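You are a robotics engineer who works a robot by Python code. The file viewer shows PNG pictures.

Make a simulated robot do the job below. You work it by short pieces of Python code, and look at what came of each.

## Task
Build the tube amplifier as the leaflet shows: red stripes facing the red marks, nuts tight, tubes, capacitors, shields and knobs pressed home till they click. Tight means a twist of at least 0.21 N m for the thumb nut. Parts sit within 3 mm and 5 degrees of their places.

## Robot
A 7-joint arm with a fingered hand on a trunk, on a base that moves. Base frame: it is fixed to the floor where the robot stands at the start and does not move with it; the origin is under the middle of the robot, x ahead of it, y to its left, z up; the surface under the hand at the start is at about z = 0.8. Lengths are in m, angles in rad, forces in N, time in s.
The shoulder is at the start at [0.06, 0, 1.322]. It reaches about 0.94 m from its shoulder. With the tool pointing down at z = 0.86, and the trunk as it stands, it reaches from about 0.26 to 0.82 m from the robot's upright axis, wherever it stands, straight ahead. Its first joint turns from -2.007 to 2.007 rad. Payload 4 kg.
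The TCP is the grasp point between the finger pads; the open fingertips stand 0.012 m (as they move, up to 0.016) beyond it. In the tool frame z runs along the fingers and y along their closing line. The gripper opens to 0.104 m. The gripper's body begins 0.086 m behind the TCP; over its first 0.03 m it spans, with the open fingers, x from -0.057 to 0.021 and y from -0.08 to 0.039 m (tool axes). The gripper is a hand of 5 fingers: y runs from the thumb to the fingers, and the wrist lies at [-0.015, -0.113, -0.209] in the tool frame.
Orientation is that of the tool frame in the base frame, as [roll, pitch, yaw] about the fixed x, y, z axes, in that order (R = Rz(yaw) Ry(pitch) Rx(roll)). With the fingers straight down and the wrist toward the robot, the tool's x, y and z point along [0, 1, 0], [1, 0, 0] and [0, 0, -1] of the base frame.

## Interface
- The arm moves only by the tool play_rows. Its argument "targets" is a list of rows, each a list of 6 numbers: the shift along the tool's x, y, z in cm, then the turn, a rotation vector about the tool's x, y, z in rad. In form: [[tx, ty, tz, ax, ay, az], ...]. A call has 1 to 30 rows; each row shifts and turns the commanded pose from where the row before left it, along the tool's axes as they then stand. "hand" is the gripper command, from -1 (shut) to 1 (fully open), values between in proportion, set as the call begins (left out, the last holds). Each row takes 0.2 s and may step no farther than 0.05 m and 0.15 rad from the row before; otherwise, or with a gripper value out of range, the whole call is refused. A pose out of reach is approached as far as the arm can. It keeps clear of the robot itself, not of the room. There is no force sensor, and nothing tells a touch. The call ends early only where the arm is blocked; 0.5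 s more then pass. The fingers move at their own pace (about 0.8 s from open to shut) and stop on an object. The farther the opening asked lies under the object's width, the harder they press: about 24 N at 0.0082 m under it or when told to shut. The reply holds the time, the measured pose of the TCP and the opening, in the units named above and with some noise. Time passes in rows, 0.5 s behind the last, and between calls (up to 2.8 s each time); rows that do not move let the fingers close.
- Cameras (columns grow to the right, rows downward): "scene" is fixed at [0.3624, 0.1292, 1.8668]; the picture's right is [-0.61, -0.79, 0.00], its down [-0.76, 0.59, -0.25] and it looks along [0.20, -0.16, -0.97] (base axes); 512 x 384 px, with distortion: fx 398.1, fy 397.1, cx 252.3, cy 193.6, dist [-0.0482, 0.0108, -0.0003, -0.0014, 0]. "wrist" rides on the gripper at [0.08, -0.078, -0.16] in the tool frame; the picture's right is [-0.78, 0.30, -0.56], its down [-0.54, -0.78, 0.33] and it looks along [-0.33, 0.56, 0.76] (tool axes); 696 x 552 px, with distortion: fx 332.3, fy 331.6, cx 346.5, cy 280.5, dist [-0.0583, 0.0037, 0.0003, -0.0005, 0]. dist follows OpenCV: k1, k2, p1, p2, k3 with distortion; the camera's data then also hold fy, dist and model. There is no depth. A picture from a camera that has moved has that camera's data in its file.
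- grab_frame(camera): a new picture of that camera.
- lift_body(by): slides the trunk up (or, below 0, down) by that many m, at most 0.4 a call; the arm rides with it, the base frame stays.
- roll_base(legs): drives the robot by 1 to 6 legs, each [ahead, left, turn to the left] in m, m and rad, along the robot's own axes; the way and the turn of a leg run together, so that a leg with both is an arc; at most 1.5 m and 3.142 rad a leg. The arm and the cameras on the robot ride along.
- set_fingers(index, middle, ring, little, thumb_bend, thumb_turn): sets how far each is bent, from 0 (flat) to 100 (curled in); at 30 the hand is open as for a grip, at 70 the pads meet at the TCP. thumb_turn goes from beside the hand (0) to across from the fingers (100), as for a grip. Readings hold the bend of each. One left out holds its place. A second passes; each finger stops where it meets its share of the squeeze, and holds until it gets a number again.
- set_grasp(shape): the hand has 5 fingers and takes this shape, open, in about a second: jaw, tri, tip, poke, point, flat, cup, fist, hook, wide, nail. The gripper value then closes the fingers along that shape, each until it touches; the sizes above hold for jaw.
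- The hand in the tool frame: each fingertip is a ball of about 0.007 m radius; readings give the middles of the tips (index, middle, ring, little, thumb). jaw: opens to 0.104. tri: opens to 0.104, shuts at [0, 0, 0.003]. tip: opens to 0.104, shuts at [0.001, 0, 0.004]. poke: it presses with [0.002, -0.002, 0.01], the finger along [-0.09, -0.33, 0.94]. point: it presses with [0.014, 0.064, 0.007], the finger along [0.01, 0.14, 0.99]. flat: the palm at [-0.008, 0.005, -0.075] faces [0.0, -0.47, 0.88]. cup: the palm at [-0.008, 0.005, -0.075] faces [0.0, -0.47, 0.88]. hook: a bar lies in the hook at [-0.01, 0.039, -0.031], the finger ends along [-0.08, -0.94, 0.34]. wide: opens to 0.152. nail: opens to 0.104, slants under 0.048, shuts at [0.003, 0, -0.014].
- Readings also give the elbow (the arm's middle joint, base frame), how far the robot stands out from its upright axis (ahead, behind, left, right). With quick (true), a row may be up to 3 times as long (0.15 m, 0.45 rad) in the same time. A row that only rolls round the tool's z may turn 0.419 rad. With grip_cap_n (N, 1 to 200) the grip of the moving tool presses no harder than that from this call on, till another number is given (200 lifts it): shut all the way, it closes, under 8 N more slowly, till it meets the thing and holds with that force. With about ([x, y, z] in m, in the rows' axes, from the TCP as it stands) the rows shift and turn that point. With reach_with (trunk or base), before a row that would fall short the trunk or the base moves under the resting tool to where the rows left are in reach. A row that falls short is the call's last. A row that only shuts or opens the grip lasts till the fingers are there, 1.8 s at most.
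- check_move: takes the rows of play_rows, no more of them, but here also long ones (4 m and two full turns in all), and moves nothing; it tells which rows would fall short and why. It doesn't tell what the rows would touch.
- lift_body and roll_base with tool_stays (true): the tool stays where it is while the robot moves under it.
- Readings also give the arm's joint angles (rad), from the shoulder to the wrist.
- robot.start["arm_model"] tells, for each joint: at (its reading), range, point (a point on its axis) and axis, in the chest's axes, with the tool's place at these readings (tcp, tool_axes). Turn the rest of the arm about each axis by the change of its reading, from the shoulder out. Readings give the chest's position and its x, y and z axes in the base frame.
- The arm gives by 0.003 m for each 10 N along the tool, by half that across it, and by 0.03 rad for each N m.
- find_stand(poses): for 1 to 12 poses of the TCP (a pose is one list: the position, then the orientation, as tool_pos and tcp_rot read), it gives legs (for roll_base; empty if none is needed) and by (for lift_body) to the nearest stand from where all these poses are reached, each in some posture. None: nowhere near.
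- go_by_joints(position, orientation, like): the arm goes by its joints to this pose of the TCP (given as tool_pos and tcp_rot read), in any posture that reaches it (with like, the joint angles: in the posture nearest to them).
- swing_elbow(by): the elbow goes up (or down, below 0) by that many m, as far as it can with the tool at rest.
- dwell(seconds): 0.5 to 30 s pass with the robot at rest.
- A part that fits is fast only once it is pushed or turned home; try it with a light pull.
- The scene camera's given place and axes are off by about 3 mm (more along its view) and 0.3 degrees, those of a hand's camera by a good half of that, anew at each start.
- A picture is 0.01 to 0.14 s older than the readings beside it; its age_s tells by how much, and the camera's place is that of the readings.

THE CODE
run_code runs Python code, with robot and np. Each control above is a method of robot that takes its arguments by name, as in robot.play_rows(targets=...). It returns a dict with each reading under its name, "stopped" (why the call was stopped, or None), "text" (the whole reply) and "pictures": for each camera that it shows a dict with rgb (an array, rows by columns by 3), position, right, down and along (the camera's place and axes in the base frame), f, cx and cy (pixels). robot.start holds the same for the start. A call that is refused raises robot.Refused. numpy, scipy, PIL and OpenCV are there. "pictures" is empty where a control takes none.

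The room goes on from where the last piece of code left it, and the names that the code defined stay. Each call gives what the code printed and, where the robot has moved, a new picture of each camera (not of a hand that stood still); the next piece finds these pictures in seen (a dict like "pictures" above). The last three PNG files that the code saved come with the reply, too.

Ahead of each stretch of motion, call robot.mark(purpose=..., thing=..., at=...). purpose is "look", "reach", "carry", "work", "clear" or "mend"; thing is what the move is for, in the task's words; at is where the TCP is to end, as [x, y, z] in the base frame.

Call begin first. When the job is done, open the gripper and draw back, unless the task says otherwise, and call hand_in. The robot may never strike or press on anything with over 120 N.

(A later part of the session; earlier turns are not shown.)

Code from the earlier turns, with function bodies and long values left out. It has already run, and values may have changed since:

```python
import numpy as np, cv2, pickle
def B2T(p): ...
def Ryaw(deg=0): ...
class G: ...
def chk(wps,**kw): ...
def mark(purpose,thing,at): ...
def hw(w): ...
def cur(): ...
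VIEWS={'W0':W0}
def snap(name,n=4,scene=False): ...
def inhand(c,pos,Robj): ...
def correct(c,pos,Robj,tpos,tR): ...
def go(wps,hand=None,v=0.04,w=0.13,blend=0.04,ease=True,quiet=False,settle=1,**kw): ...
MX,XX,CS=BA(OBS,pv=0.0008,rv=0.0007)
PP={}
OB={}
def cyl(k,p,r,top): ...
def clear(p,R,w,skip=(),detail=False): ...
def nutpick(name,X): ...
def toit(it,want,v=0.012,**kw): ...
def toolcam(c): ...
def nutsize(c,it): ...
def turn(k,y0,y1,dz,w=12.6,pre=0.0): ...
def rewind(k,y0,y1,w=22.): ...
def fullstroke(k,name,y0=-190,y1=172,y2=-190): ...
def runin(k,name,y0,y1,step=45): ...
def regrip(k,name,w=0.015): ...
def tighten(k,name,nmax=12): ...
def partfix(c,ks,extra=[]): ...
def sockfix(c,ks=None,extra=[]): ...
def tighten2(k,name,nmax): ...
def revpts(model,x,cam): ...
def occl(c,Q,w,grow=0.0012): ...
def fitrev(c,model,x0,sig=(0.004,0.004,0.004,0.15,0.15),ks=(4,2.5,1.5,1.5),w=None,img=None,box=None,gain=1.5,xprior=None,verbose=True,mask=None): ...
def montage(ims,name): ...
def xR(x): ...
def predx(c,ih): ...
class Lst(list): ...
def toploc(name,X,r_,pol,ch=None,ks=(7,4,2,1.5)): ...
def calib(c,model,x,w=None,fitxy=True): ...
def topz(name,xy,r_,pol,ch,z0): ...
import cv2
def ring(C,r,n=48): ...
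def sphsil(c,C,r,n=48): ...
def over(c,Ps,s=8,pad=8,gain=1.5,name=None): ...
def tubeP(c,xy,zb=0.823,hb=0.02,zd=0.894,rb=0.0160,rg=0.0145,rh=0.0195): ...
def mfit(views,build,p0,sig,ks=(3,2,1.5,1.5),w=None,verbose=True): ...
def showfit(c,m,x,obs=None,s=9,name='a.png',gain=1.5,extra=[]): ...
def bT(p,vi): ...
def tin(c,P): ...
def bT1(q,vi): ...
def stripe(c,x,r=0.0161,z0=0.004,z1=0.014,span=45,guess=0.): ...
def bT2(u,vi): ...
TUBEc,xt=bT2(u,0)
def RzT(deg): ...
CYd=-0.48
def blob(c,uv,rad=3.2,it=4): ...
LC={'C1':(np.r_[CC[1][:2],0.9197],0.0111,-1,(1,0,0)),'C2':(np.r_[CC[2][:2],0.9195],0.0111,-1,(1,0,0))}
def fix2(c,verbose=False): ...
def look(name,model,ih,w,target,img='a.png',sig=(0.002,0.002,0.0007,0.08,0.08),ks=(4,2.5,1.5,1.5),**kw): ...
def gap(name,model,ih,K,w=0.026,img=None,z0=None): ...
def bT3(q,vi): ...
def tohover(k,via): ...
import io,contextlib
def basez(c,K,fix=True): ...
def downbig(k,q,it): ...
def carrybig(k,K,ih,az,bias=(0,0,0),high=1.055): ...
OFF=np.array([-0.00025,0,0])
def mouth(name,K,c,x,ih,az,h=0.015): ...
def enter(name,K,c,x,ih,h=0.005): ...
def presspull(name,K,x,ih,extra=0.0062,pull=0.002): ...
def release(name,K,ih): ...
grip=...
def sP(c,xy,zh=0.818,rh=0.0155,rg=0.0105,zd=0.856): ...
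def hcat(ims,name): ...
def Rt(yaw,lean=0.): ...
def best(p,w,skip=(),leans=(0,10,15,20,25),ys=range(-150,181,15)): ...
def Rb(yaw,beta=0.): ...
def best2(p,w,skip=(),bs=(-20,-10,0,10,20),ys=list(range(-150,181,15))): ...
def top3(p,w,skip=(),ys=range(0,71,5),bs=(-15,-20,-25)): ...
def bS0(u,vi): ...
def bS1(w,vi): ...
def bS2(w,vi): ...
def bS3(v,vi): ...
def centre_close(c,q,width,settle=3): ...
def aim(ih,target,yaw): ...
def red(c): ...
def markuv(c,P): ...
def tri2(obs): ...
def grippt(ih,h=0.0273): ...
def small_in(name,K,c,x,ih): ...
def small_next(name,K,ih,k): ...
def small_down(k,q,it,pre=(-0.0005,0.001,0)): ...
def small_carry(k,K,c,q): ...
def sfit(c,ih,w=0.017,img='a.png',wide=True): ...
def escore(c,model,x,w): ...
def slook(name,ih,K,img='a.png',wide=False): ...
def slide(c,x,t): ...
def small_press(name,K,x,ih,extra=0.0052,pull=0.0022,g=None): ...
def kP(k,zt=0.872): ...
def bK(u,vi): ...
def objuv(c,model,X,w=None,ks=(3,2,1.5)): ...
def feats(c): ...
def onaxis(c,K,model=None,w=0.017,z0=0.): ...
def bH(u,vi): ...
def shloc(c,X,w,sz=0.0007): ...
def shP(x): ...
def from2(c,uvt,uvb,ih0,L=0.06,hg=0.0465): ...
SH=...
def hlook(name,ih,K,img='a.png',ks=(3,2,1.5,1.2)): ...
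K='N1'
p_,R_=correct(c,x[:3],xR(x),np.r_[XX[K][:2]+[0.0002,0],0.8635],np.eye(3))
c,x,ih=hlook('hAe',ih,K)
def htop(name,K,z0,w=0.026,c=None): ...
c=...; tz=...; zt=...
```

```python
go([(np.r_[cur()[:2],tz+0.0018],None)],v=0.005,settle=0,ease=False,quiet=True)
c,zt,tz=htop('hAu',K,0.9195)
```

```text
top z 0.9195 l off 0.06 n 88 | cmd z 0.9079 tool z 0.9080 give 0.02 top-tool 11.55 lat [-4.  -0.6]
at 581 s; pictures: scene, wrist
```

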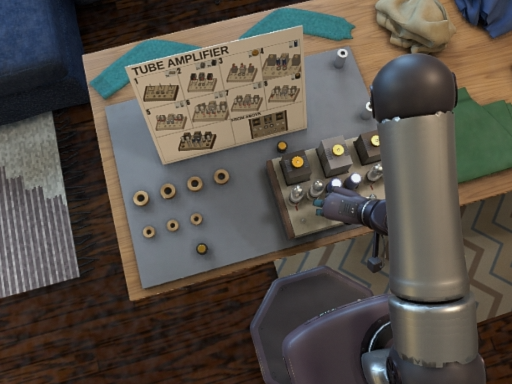

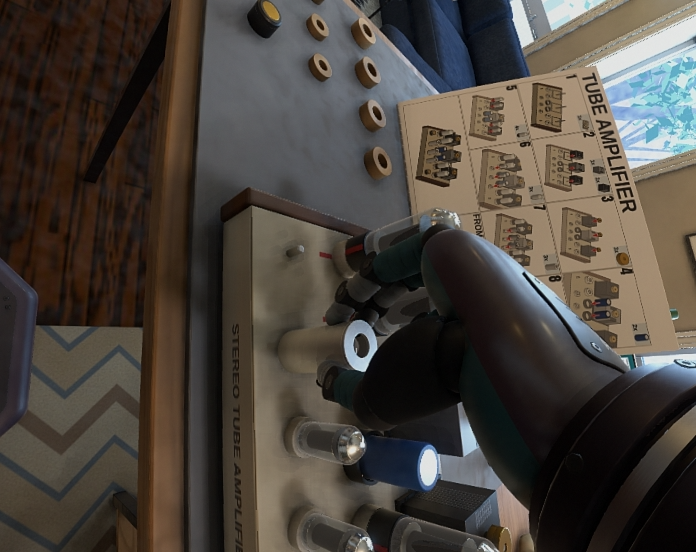

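```python
go([(cur()+[0,0,0.0013],None)],v=0.005,settle=0,ease=False,quiet=True)
c,zt,tz=htop('hAu2',K,0.9195)
s=PP['shB'][:2]
for yw in (0,10,25,75,85):
    print(yw,round(clear(np.r_[s,0.859],Rb(yw,-20),0.044,['shB'])[0]*1e3),round(clear(np.r_[s,0.893],Rb(yw,-20),0.044,['shB'])[0]*1e3))
print(chk([(cur()+[0,0,0.1],G.R.copy()),(np.r_[s,1.0],Rb(10,-20)),(np.r_[s,0.857],Rb(10,-20)),(np.r_[s,1.0],Rb(10,-20)),(np.r_[PP['shC'][:2],0.95],Rb(8,-20)),(np.r_[PP['shC'][:2],0.857],Rb(8,-20))]))
```

```text
top z 0.9246 l off -0.31 n 88 | cmd z 0.9092 tool z 0.9113 give 2.02 top-tool 13.38 lat [-2.7 -1. ]
0 20 32
10 17 32
25 18 36
75 37 55
85 42 57
every row is in reach
fingertips at the last pose, as now bent (base frame): [[0.754, -0.491, 0.852], [0.753, -0.507, 0.858], [0.731, -0.494, 0.929], [0.729, -0.503, 0.937], [0.719, -0.491, 0.856]]
None
at 582 s; pictures: scene, wrist
```

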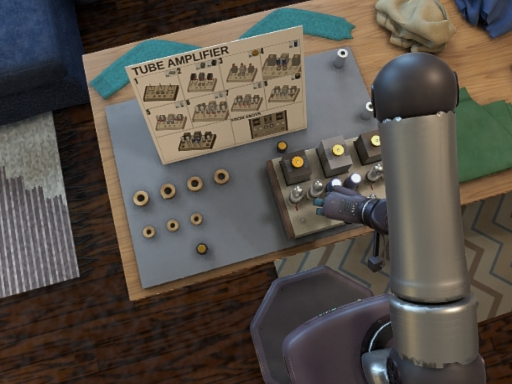

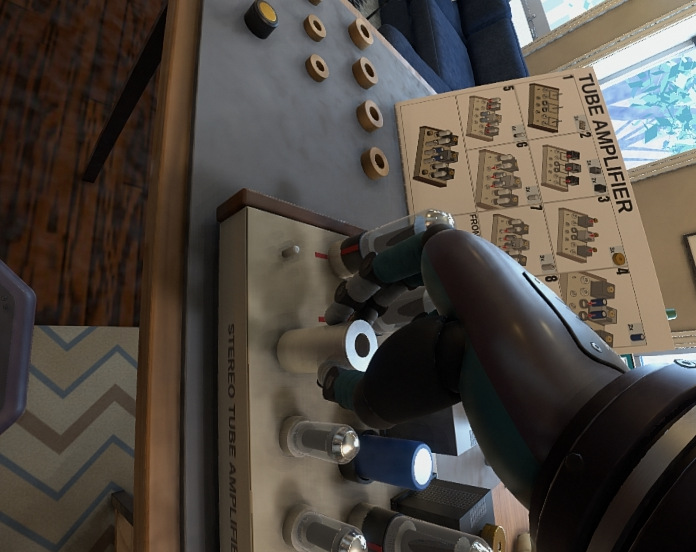

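```python
mark('mend','shield',np.r_[cur()[:2],0.901])
p0=cur()
go([(p0+[0,0,0.0055],None)],v=0.006,settle=0,ease=False,quiet=True)
go([(p0+[0,0,-0.002],None)],v=0.004,settle=0,ease=False,quiet=True)
c,zt,tz=htop('hAe2',K,0.9225)
```

```text
top z 0.9221 l off 0.43 n 88 | cmd z 0.9072 tool z 0.9088 give 1.60 top-tool 13.29 lat [-3.  -0.6]
at 584 s; pictures: scene, wrist
```

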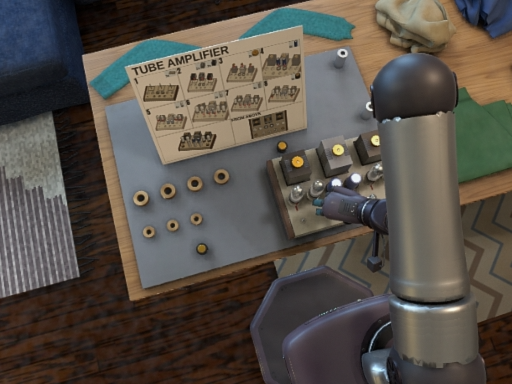

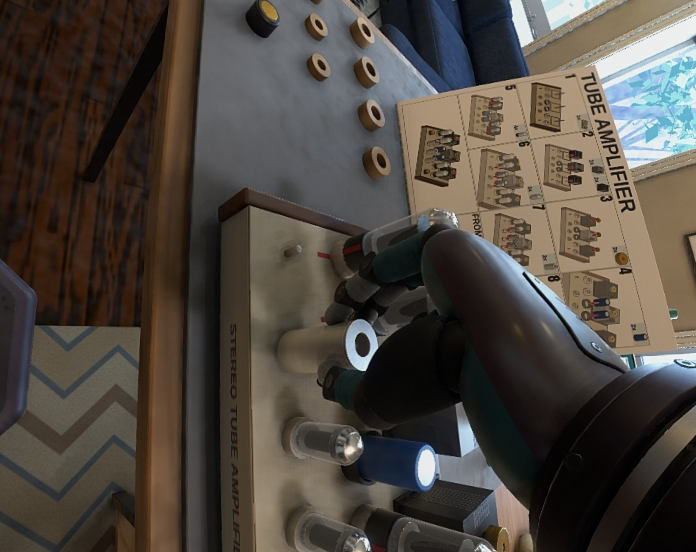

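```python
mark('work','shield',np.r_[cur()[:2],0.8985])
go([(np.r_[cur()[:2],0.8985],None)],v=0.004,settle=0,ease=False,quiet=True)
c,zt,tz=htop('hAp3',K,0.9195)
go([(np.r_[cur()[:2],tz+0.0005],None)],v=0.005,settle=0,ease=False,quiet=True)
c,zt,tz=htop('hAu3',K,0.9195)
```

```text
top z 0.9196 l off 0.19 n 83 | cmd z 0.8985 tool z 0.9043 give 5.79 top-tool 15.30 lat [-4.  -0.2]
top z 0.9197 l off 0.27 n 83 | cmd z 0.9048 tool z 0.9055 give 0.71 top-tool 14.17 lat [-3.9 -0.2]
at 585 s; pictures: scene, wrist
```

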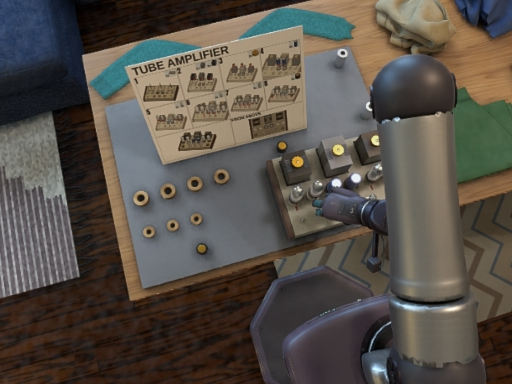

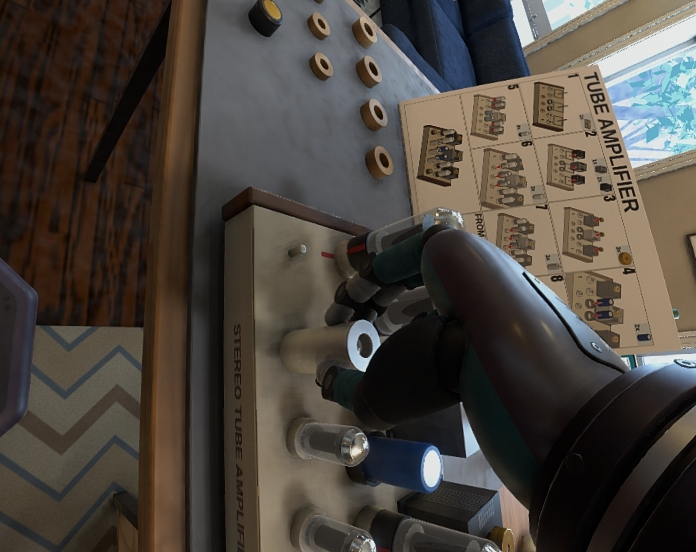

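```python
p0=cur();mark('clear','shield',np.r_[p0[:2],0.98]);grip(hw(0.038))
c,zt,tz=htop('hAr',K,0.9195,w=0.04)
```

```text
t 586.8 cmd [0.4327 0.0081 0.9048] err mm [-0.01 -0.07  0.05] deg [-0.02 -0.12  0.36] w 0.0399 q [ 0.16  1.26 -0.31  2.18 -0.98 -1.11 -0.46] stop None
top z 0.9193 l off 0.12 n 87 | cmd z 0.9048 tool z 0.9056 give 0.79 top-tool 13.68 lat [-3.  -0.1]
at 587 s; pictures: scene, wrist
```

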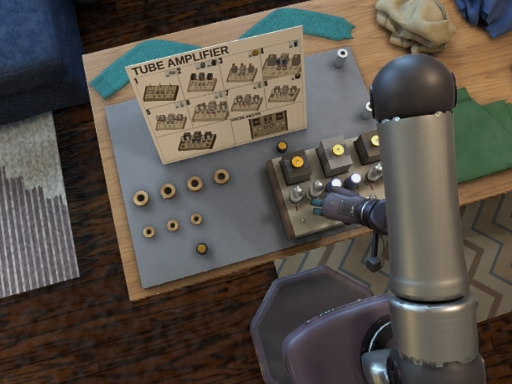

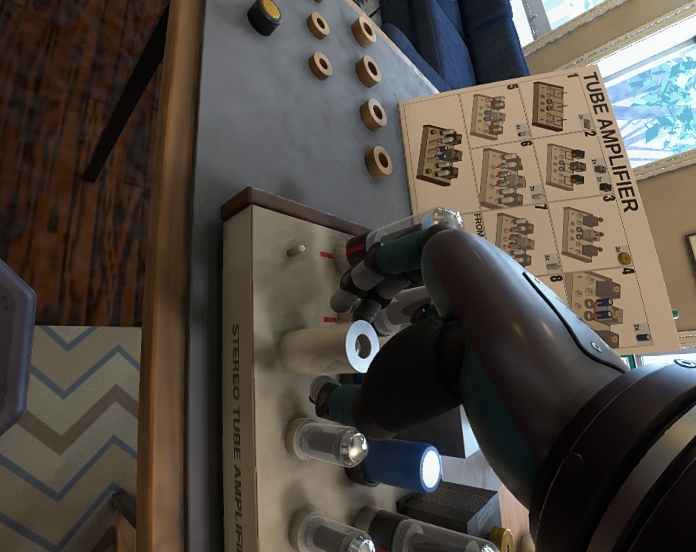

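```python
mark('work','shield',cur()+[0,0,0.0026])
grip(hw(0.017))
c,zt,tz=htop('hAg3',K,0.9195)
go([(cur()+[0,0,0.0026],None)],v=0.005,settle=0,ease=False,quiet=True)
c,zt,tz=htop('hAu4',K,0.9195)
```

```text
t 588.3 cmd [0.4327 0.0081 0.9048] err mm [-0.26 -0.04  0.12] deg [-0.03 -0.07  0.36] w 0.0205 q [ 0.16  1.26 -0.31  2.18 -0.98 -1.11 -0.46] stop None
top z 0.9202 l off 0.26 n 84 | cmd z 0.9048 tool z 0.9057 give 0.86 top-tool 14.58 lat [-3.3 -0.1]
top z 0.9232 l off 0.58 n 84 | cmd z 0.9074 tool z 0.9084 give 1.06 top-tool 14.74 lat [-3.2  0.3]
at 589 s; pictures: scene, wrist
```

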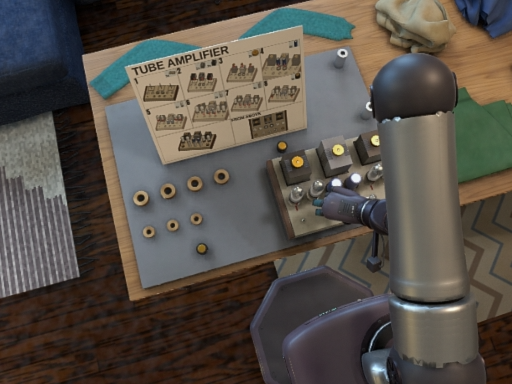

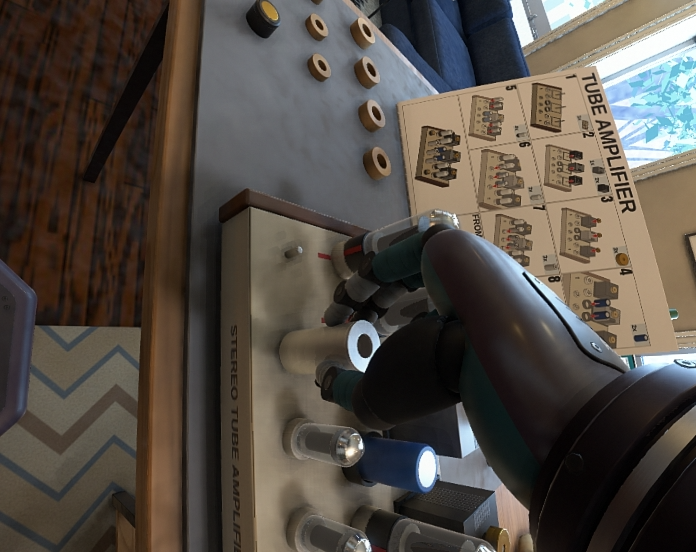

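```python
def thumbshift(a,b,box=(325,368,365,398)):
    x0,y0,x1,y1=box
    f=lambda n:cv2.GaussianBlur(np.log(VIEWS[n]['rgb'].astype(np.float32).mean(2)+8),(0,0),0.7)
    A,B=f(a),f(b);W=np.array([[1,0,x0],[0,1,y0]],np.float32)
    try:
        cc,W=cv2.findTransformECC(A[y0:y1,x0:x1],B,W,cv2.MOTION_TRANSLATION,(3,60,1e-5),None,1)
    except Exception as e: return None
    return np.round([W[0,2]-x0,W[1,2]-y0,cc],2).tolist()
for nm,(e,p_,u_) in dict(capA=('ca12','ca133','ca15'),capB=('cb6','cb7','cb9'),O1=('p8','p10','p11'),O2=('P3e','P3p','P3u'),O3=('P2e','P2p','P2u'),O4=('P1e','P1p','P1u'),N3=('s3e','s3p2','s3u'),N2=('s2e2','s2p','s2u'),N1=('s1e','s1p','s1u'),sh_held=('hAe','hAp1','hAu'),sh_free=('hAe2','hAp3','hAu3'),sh_freed=('hAe','hAp1','hAu2')).items():
    print(nm,'press',thumbshift(e,p_),'pull',thumbshift(e,u_),'pull-press',thumbshift(p_,u_))
```

```text
capA press [-0.17, 0.68, 0.97] pull [0.21, 0.11, 0.98] pull-press [0.3, -0.51, 0.98]
capB press [-0.01, 0.78, 0.87] pull [0.16, 0.47, 0.93] pull-press [-0.09, -0.13, 0.96]
O1 press [-0.37, 0.59, 0.96] pull [-0.11, 0.56, 0.96] pull-press [0.24, 0.01, 1.0]
O2 press [0.01, 0.69, 0.97] pull [-0.44, 0.33, 0.98] pull-press [-0.51, -0.33, 0.98]
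O3 press [-0.29, 0.75, 0.95] pull [-0.34, -0.62, 0.96] pull-press [-0.59, -0.74, 0.98]
O4 press [0.25, 0.6, 0.99] pull [0.21, 0.28, 0.99] pull-press [-0.05, -0.35, 0.99]
N3 press [-0.12, 0.72, 0.99] pull [-0.2, 0.34, 0.99] pull-press [-0.08, -0.41, 0.99]
N2 press [0.19, 0.69, 1.0] pull [0.01, 0.2, 1.0] pull-press [-0.2, -0.54, 0.99]
N1 press [-0.43, 0.78, 0.99] pull [-1.68, -1.08, 0.98] pull-press [-1.25, -1.89, 0.98]
sh_held press [0.54, 1.06, 0.98] pull [-0.26, 0.26, 0.98] pull-press [-0.82, -0.77, 0.98]
sh_free press [-0.52, 0.4, 0.98] pull [-0.93, -0.0, 0.99] pull-press [-0.45, -0.26, 0.99]
sh_freed press [0.54, 1.06, 0.98] pull [0.21, 0.2, 0.99] pull-press [-0.38, -0.78, 0.99]
at 589 s; pictures: none, as the robot has not moved
```

```python
mark('mend','shield',cur()+[0,0,0.054])
c=fix2(VIEWS['hAu4'])
x=fitrev(c,SH,np.r_[XX[K][:2],0.8632,0,0],sig=(0.001,0.001,0.0008,0.1,0.1),w=0.026,ks=(3,2,1.5));ih=inhand(c,x[:3],xR(x))
p0=cur()
go([(p0+[-0.0005,-0.0003,0.054],None)],v=0.014,settle=1,quiet=True)
c,x,ih=hlook('hAm2',ih,K)
```

```text
fix n 6 rms 0.05 true-cmd mm [-3.21  0.3   1.06] [-0.07 -0.05  0.39]
C2 mO1 K1
fit [0.4329 0.0055 0.8624] tilt [-0.26  0.42] sd [0.25 0.08 0.29 0.09 0.17] res [(36, -0.06), (48, 0.02), (11, 0.22), (38, 0.21), (26, -0.02)]
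fix n 8 rms 0.09 true-cmd mm [-3.41 -0.22  2.04] [-0.05  0.    0.36]
C2 mO1 mO2 K1
fit [0.4324 0.0045 0.9176] tilt [-0.58 -0.42] sd [0.25 0.07 0.28 0.09 0.17] res [(36, -0.08), (48, 0.04), (11, -0.07), (35, 0.06), (21, -0.0)]
in hand [ 6.47 -1.26 45.57] grip [-4.15 -0.5   0.3 ] | bottom z 0.9176 off [-0.08 -0.74] [65.0, 61.0, 100.0, 100.0, 61.0, 100.0]
at 591 s; pictures: scene, wrist, a.png
```

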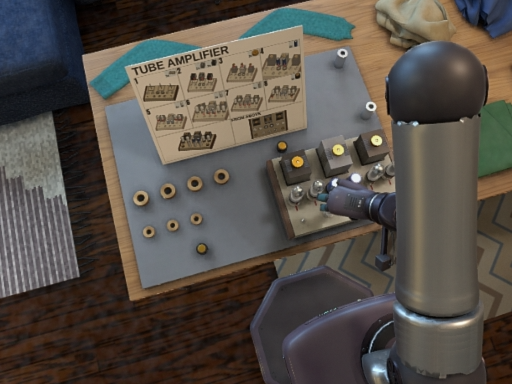

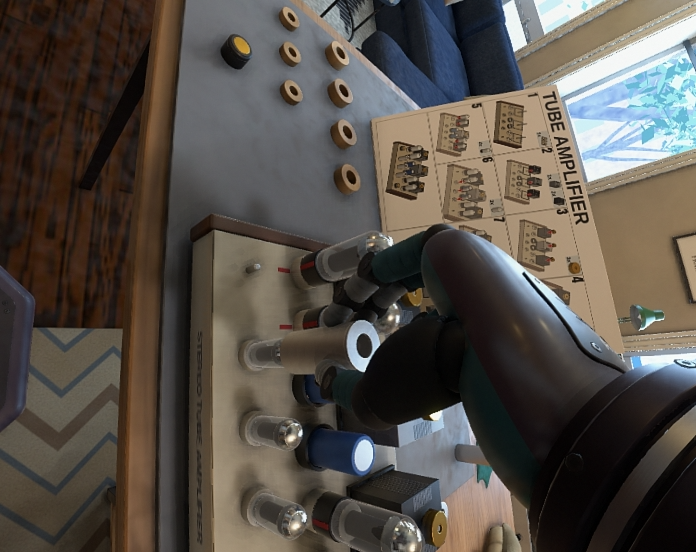

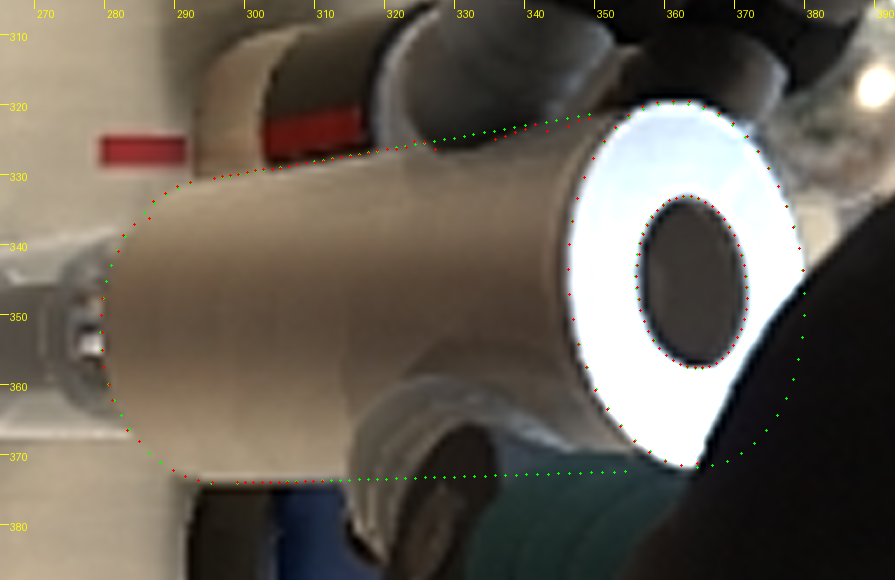

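```python
def shield_in(name,K,c,x,ih):
    p_,R_=correct(c,x[:3],xR(x),np.r_[XX[K][:2]+[0.0005,0],0.8712],np.eye(3))
    go([(np.r_[p_[:2],cur()[2]-0.004],R_),(p_,R_)],v=0.010,settle=1,blend=0.002,quiet=True)
    c,x,ih=hlook(name+'n',ih,K)
    if np.linalg.norm(x[:2]-XX[K][:2])>0.0018: print('too far');return c,x,ih,None
    mark('work','shield',np.r_[cur()[:2],0.902])
    p_,R_=correct(c,x[:3],xR(x),np.r_[XX[K][:2],0.8635],np.eye(3))
    go([(np.r_[p_[:2],cur()[2]-0.0015],R_),(p_,R_)],v=0.004,settle=0,blend=0.001,quiet=True)
    c,zt,tz=htop(name+'e',K,0.9235);return c,x,ih,zt
c,x,ih,zt=shield_in('hA2',K,c,x,ih)
```

```text
fix n 8 rms 0.05 true-cmd mm [-3.89 -0.4   1.01] [-0.09 -0.18  0.38]
C2 mO1 mO2 K1
fit [0.4337 0.0046 0.8702] tilt [-0.52 -1.34] sd [0.28 0.09 0.31 0.1  0.18] res [(36, -0.11), (48, -0.01), (9, 0.13), (28, 0.47), (23, -0.02)]
in hand [ 5.31 -1.02 45.8 ] grip [-4.32 -0.43  0.32] | bottom z 0.8702 off [ 1.27 -0.61] [65.0, 62.0, 100.0, 100.0, 61.0, 100.0]
top z 0.9235 l off 0.43 n 85 | cmd z 0.9083 tool z 0.9099 give 1.53 top-tool 13.67 lat [-4.2 -0. ]
at 594 s; pictures: scene, wrist, a.png
```

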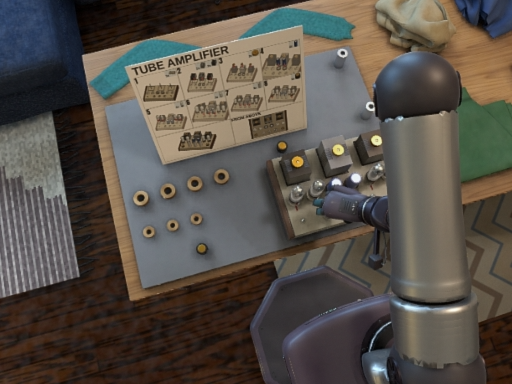

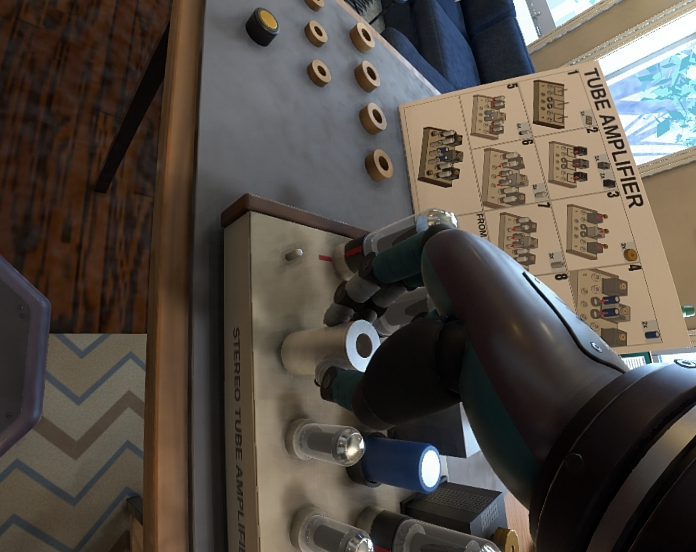

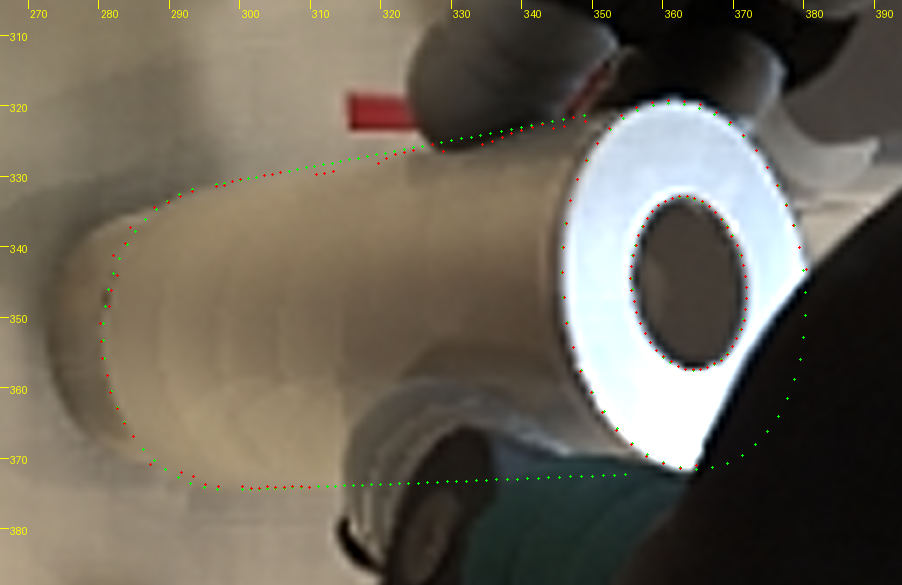

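```python
def shield_press(name,K,zt,extra=0.0052,pull=0.0015):
    go([(cur()+[0,0,-(zt-0.9193)-extra],None)],v=0.004,settle=0,ease=False,quiet=True)
    c,z1,tz=htop(name+'p',K,0.9195)
    go([(np.r_[cur()[:2],tz+pull],None)],v=0.004,settle=0,ease=False,quiet=True)
    c,z2,tz2=htop(name+'u',K,0.9195);return z1,z2
shield_press('hA2',K,zt)
```

```text
top z 0.9193 l off 0.23 n 83 | cmd z 0.8989 tool z 0.9044 give 5.53 top-tool 14.91 lat [-4.  -0.1]
top z 0.9195 l off 0.10 n 85 | cmd z 0.9059 tool z 0.9057 give -0.19 top-tool 13.79 lat [-3.9 -0.4]
at 596 s; pictures: scene, wrist
```

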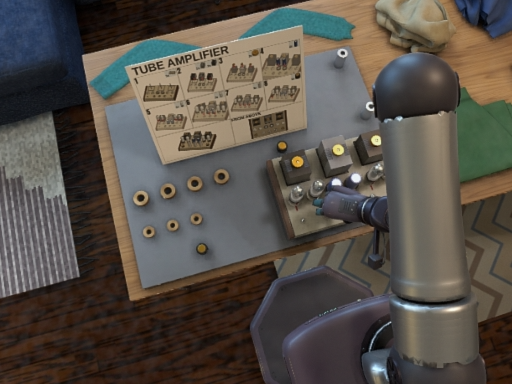

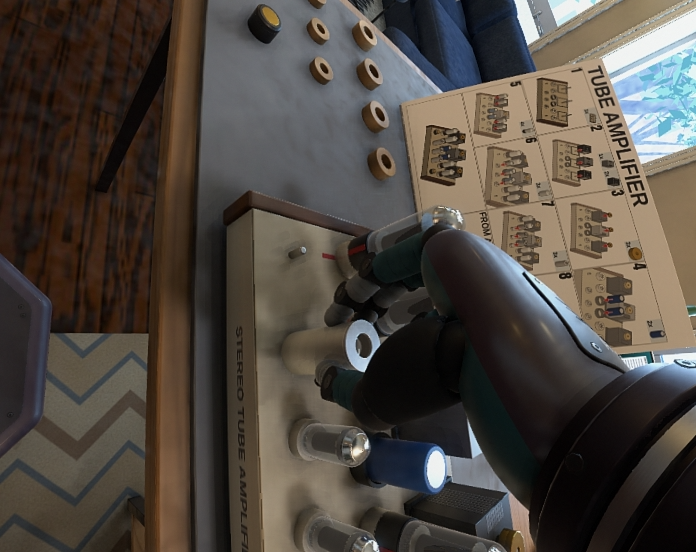

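```python
p0=cur();mark('clear','shield',np.r_[p0[:2],0.98]);grip(hw(0.038))
c,zt,tz=htop('hA2r',K,0.9195,w=0.04)
```

```text
t 597.5 cmd [0.4329 0.0083 0.9059] err mm [-1.18 -0.83  1.12] deg [0.04 0.04 0.41] w 0.0395 q [ 0.17  1.25 -0.32  2.17 -1.03 -1.08 -0.4 ] stop None
top z 0.9193 l off 0.07 n 90 | cmd z 0.9059 tool z 0.9070 give 1.12 top-tool 12.28 lat [-3.1 -0.3]
at 598 s; pictures: scene, wrist
```

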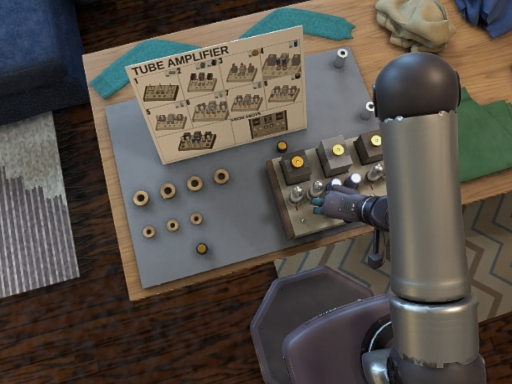

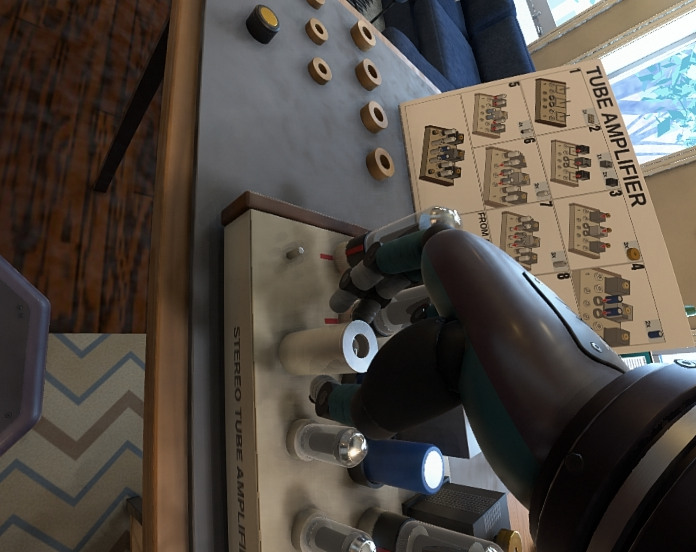

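```python
del OB['SN1'];cyl('HN1',XX['N1'],0.0147,0.9193)
LC['H1']=(np.r_[XX['N1'][:2],0.9193],0.0144,-1,None)
R25=Ryaw(25);p0=cur()
go([(np.r_[p0[0]-0.002,p0[1],0.95],G.R.copy())],v=0.025,settle=0,quiet=True,ease=False)
mark('reach','big tube',np.r_[XX['O4'][:2],0.937])
t_=XX['O4'][:2]+[0.0012,0.0005]
go([(np.r_[0.435,-0.03,0.995],Rb(48,-12)),(np.r_[t_[0]-0.005,t_[1]+0.01,1.005],R25),(np.r_[t_,0.975],R25)],hand=hw(0.048),settle=2,blend=0.025)
c=fix2(snap('o4h',3));it=tin(c,XX['O4']+[0,0,0.001+0.0725]);print(it*1e3,basez(c,XX['O4'],False))
```

```text
t 600.7 cmd [ 0.4901 -0.1798  0.975 ] err mm [ 0.64 -2.34 -0.88] deg [0.11 0.06 0.13] w 0.0469 q [ 0.44  1.08 -0.48  1.86 -1.43 -0.99  0.52] stop None
fix n 12 rms 1.57 true-cmd mm [-1.32 -0.98  0.68] [0.16 0.12 0.39]
drop ['K2', 'K2']
fix n 10 rms 0.04 true-cmd mm [-1.39 -0.97  0.55] [0.19 0.07 0.37]
C1 C2 H1 mO3 mO4 K2
[ 0.2431  0.3684 29.021 ] (np.float64(0.51), array([-0.02,  0.98,  0.49]))
at 601 s; pictures: scene, wrist
```

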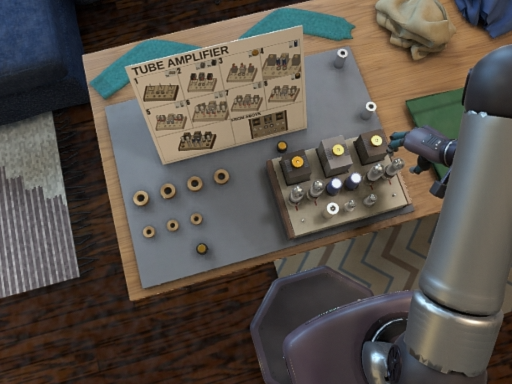

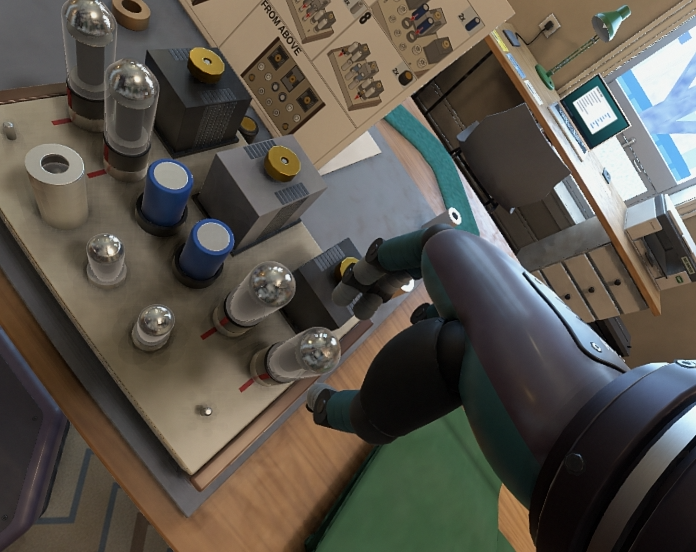

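```python
toit(it,[0.0005,0.001,-0.009],settle=1,quiet=True)
def o4(name):
    with contextlib.redirect_stdout(io.StringIO()): c=fix2(snap(name,3))
    print(name,'basez',basez(c,XX['O4'],False),'give',np.round((B2T(c['tool'][0])-cur())*1e3,2),'in tool',np.round(tin(c,XX['O4']+[0,0,0.0735])*1e3,1));return c
G.shafts=['K1']
c=o4('o4a')
if np.linalg.norm(tin(c,XX['O4']+[0,0,0.0735])[:2]-[0.0005,0.001])<0.002:
    mark('work','big tube',cur()+[0,0,0.0023])
    grip(hw(0.016));c=o4('o4b')
    go([(cur()+[0,0,0.0023],None)],v=0.005,settle=0,ease=False,quiet=True);c=o4('o4c')
```

```text
o4a basez (np.float64(0.61), array([0.09, 0.76, 0.76])) give [-1.74 -1.39  0.85] in tool [ 0.8  1.5 -8.7]
t 604.4 cmd [ 0.4896 -0.1803  0.937 ] err mm [-0.12 -1.61 -0.63] deg [ 0.07 -0.16 -0.01] w 0.0232 q [ 0.46  1.18 -0.45  1.81 -1.36 -0.98  0.45] stop None
o4b basez (np.float64(0.55), array([0.06, 0.71, 0.78])) give [-1.73 -1.76  0.66] in tool [ 1.2  1.7 -8.9]
o4c basez (np.float64(3.47), array([1.72, 3.47, 3.61])) give [-1.59 -0.5   0.73] in tool [ 0.1  1.  -6.5]
at 606 s; pictures: scene, wrist
```

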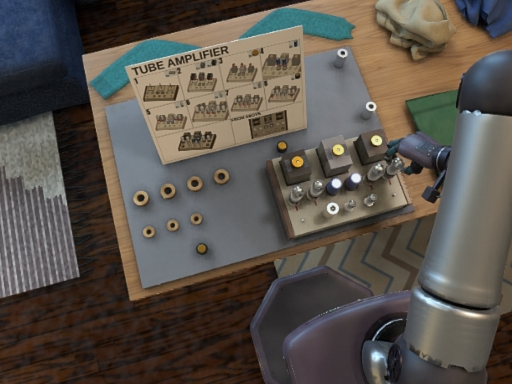

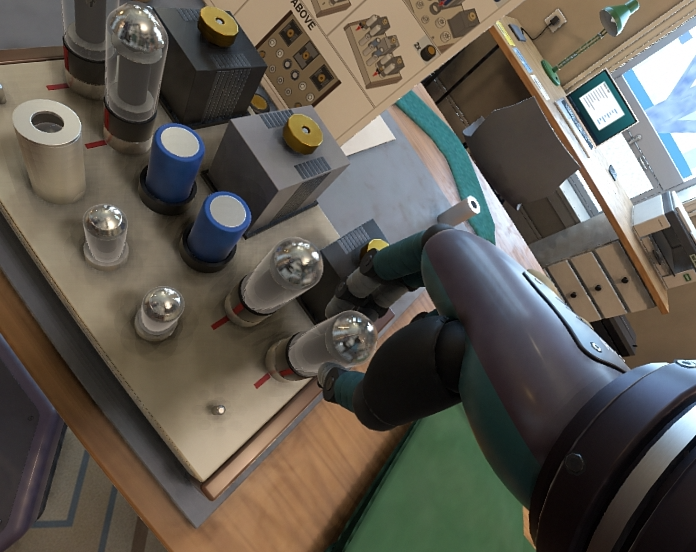

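```python
K='O4';G.pins=['O4']
mark('mend','big tube',cur()+[0,0,0.025])
x=fitrev(c,TUBEc,np.r_[XX[K][:2],XX[K][2]+0.0035,0,0],sig=(0.001,0.001,0.0007,0.08,0.08),w=0.026);ih=inhand(c,x[:3],xR(x))
go([(cur()+[0,0,0.025],None)],v=0.010,settle=0,quiet=True)
c,x,ih=look('o4s',TUBEc,ih,0.026,XX[K]+OFF);az=stripe(c,x)
c,x,ih,az=mouth('o4m',K,c,x,ih,az)
```

```text
fit [ 0.4887 -0.1809  0.8766] tilt [-1.1   0.23] sd [0.19 0.14 0.59 0.16 0.32] res [(22, -0.27), (25, -0.01), (2, -0.92), (25, 0.01), (18, -0.07), (26, -0.02)]
fix n 15 rms 0.07 true-cmd mm [-2.33 -0.63  0.63] [ 0.01 -0.09  0.29]
O43 C1 C2 H1 mO1 mO2 mO3 mO4
fit [ 0.4878 -0.1798  0.9021] tilt [-0.56 -0.17] sd [0.2  0.15 0.57 0.17 0.28] res [(25, 0.21), (26, -0.02), (2, -0.66), (28, 0.03), (12, -0.27), (26, -0.08)]
in hand [ 0.81  0.85 62.79] was [-0.37  0.4  63.44] | off target mm [-0.82  0.48 29.09]
stripe az 4.1 width 15.7 contrast 50
t 608.9 cmd [ 0.4906 -0.1815  0.9502] err mm [-1.46 -1.9   0.7 ] deg [-0.13  0.07  0.38] w 0.0233 q [ 0.46  1.14 -0.46  1.84 -1.36 -0.97  0.5 ] stop None
fix n 12 rms 0.05 true-cmd mm [-2.24 -1.15  1.69] [-0.15 -0.13  0.45]
C1 C2 mO1 mO2 mO3 mO4
fit [ 0.4886 -0.1809  0.8895] tilt [ 0.03 -0.01] sd [0.19 0.14 0.56 0.18 0.3 ] res [(16, 0.11), (26, -0.01), (2, -0.46), (25, 0.01), (14, -0.27), (26, -0.05)]
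in hand [ 1.06  0.76 62.42] was [ 0.81  0.85 62.79] | off target mm [-0.03 -0.62 16.43]
stripe az 1.0 width 15.5 contrast 51
at 609 s; pictures: scene, wrist, a.png
```

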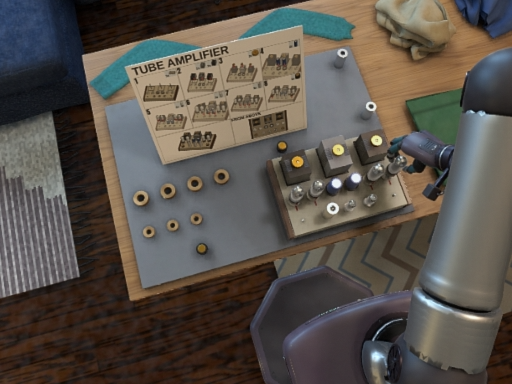

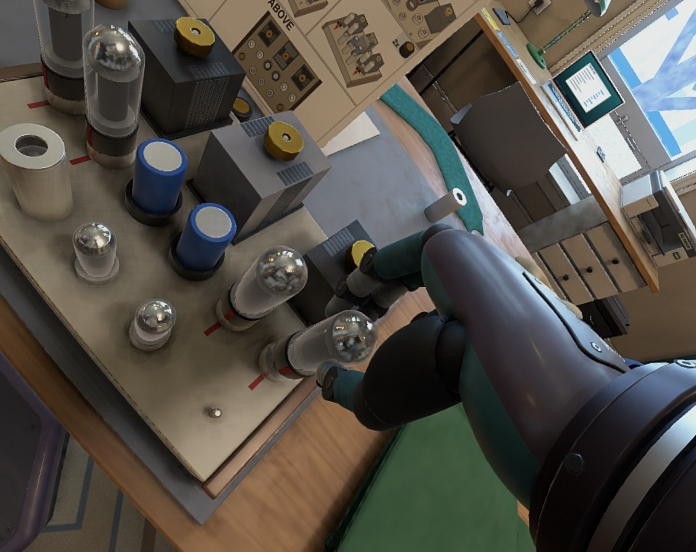

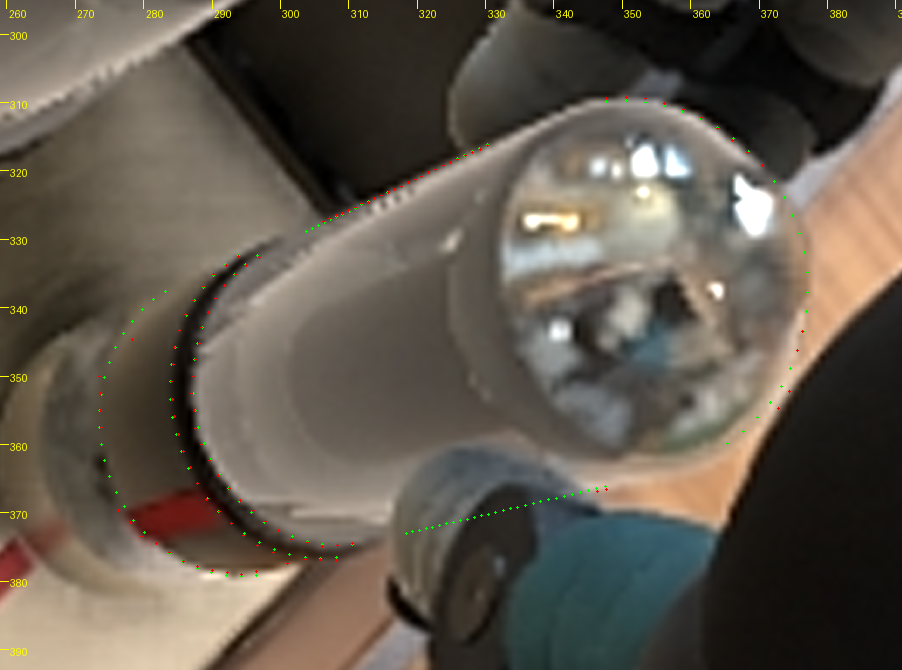

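```python
for n,dz in (('o4h',0.001),('o4a',0.001),('o4b',0.001),('o4c',0.004)):
    with contextlib.redirect_stdout(io.StringIO()): c_=fix2(VIEWS[n])
    print(n,end=' ');stripe(c_,np.r_[XX[K][:2],XX[K][2]+dz,0,0])
mark('work','big tube',np.r_[cur()[:2],0.932])
p_,R_=correct(c,x[:3],np.eye(3),XX[K]+OFF+[0,0,0.005],RzT(CYd-az))
go([(np.r_[p_[:2],cur()[2]-0.001],R_),(p_,R_)],v=0.004,settle=0,blend=0.001,quiet=True)
c,x,ih=gap('o4e',TUBEc,ih,XX[K],img='a.png');stripe(c,x);
```

```text
o4h stripe az 0.1 width 15.9 contrast 48
o4a stripe az 0.5 width 15.8 contrast 46
o4b stripe az 0.6 width 15.8 contrast 48
o4c stripe az 6.9 width 15.4 contrast 49
gap free 4.89 onaxis 5.24 off [0.18 0.22] tilt [-0.5  0. ] | cmd z 0.9387 tool z 0.9402 give 1.47 lat [-1.6 -0.8] inhand z 62.32
stripe az -3.5 width 15.5 contrast 51
at 611 s; pictures: scene, wrist, a.png
```

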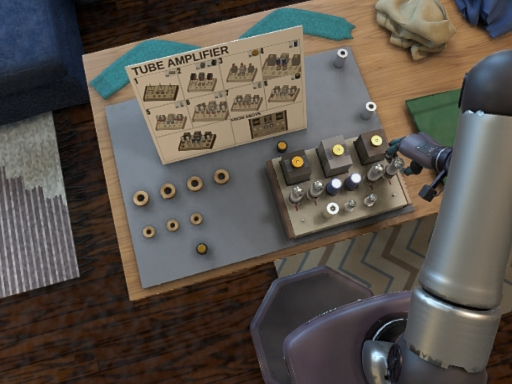

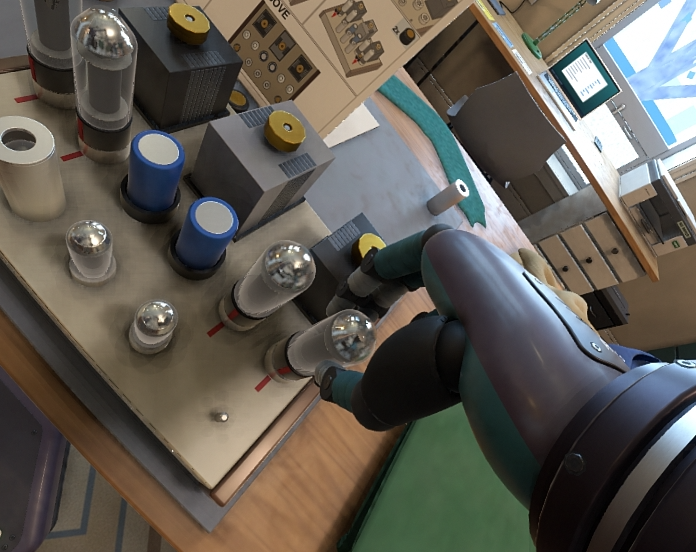

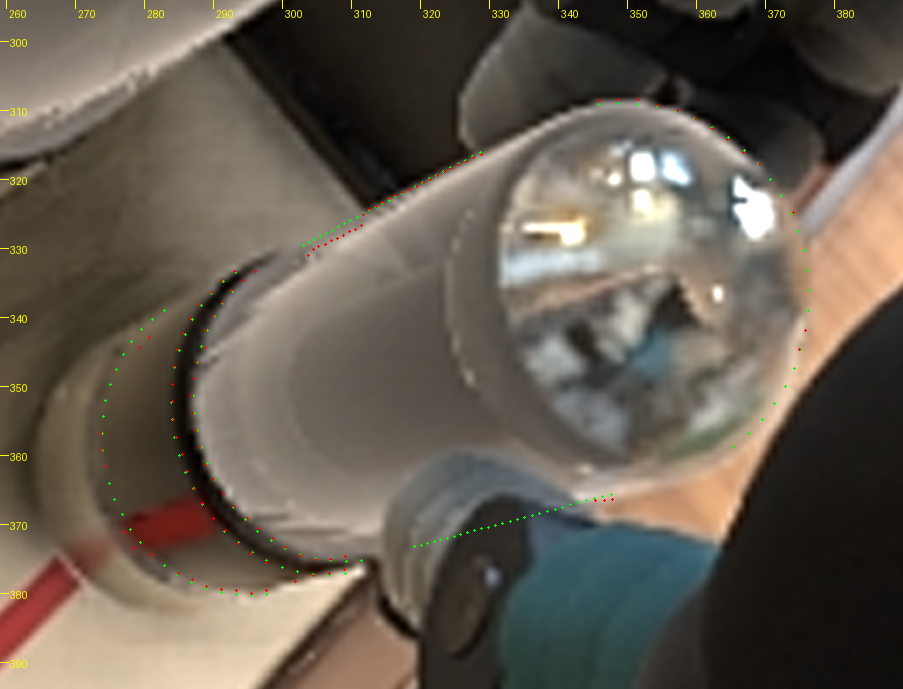

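```python
p_,R_=correct(c,x[:3],np.eye(3),x[:3]+[0,0,-0.001],RzT(2.7))
go([(p_,R_)],v=0.004,settle=0,ease=False,quiet=True)
c,x,ih=gap('o4e2',TUBEc,ih,XX[K],img='a.png');az=stripe(c,x)
```

```text
gap free 3.84 onaxis 1.81 off [-0.43  0.31] tilt [-1.  -0.1] | cmd z 0.9377 tool z 0.9393 give 1.55 lat [-2.5  0.2] inhand z 62.43
stripe az -1.1 width 15.2 contrast 49
at 611 s; pictures: scene, wrist, a.png
```

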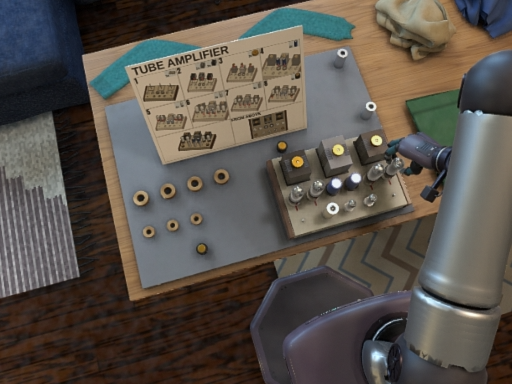

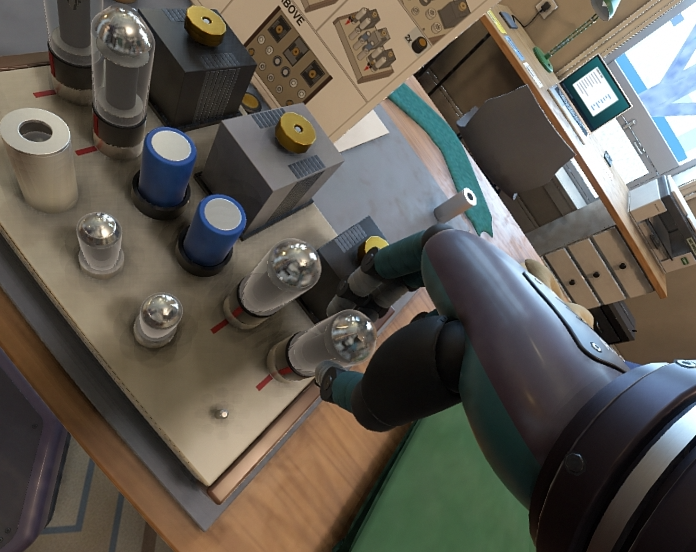

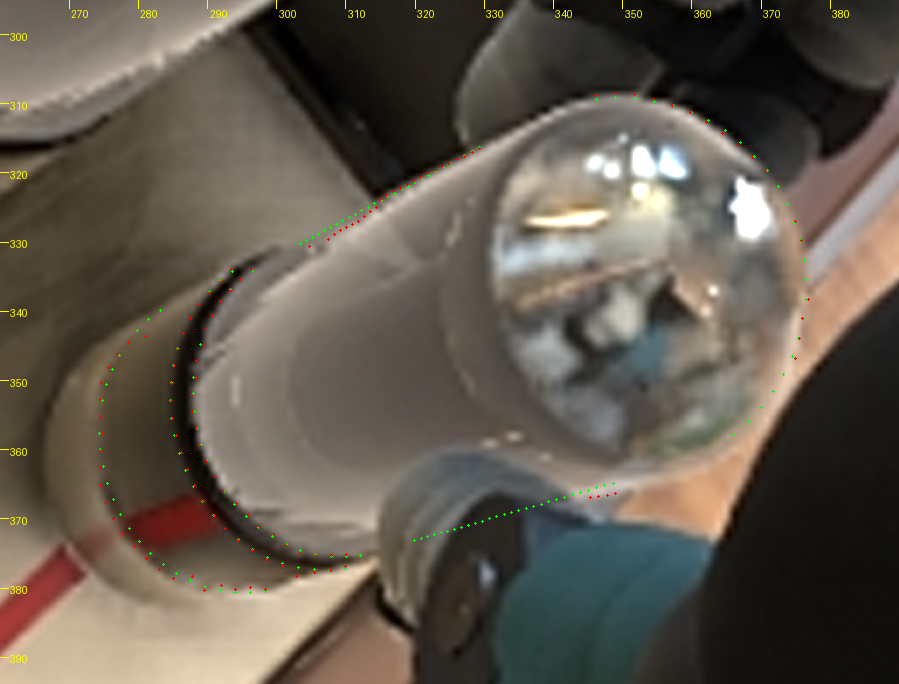

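```python
c,x,ih=presspull('o4',K,x,ih,pull=0.0019)
```

```text
gap free 0.41 onaxis 0.20 off [-0.16 -0.17] tilt [-0.2  0.6] | cmd z 0.9289 tool z 0.9356 give 6.66 lat [-2.1 -0.4] inhand z 62.13
basez (np.float64(0.66), array([-0.05,  0.79,  0.9 ]))
stripe az 1.0 width 15.2 contrast 48
gap free 1.02 onaxis -0.13 off [-0.32 -0.19] tilt [-0.5  0.4] | cmd z 0.9375 tool z 0.9371 give -0.33 lat [-2.1 -0.3] inhand z 63.09
basez (np.float64(0.69), array([-0.13,  0.88,  0.96]))
at 613 s; pictures: scene, wrist, a.png
```

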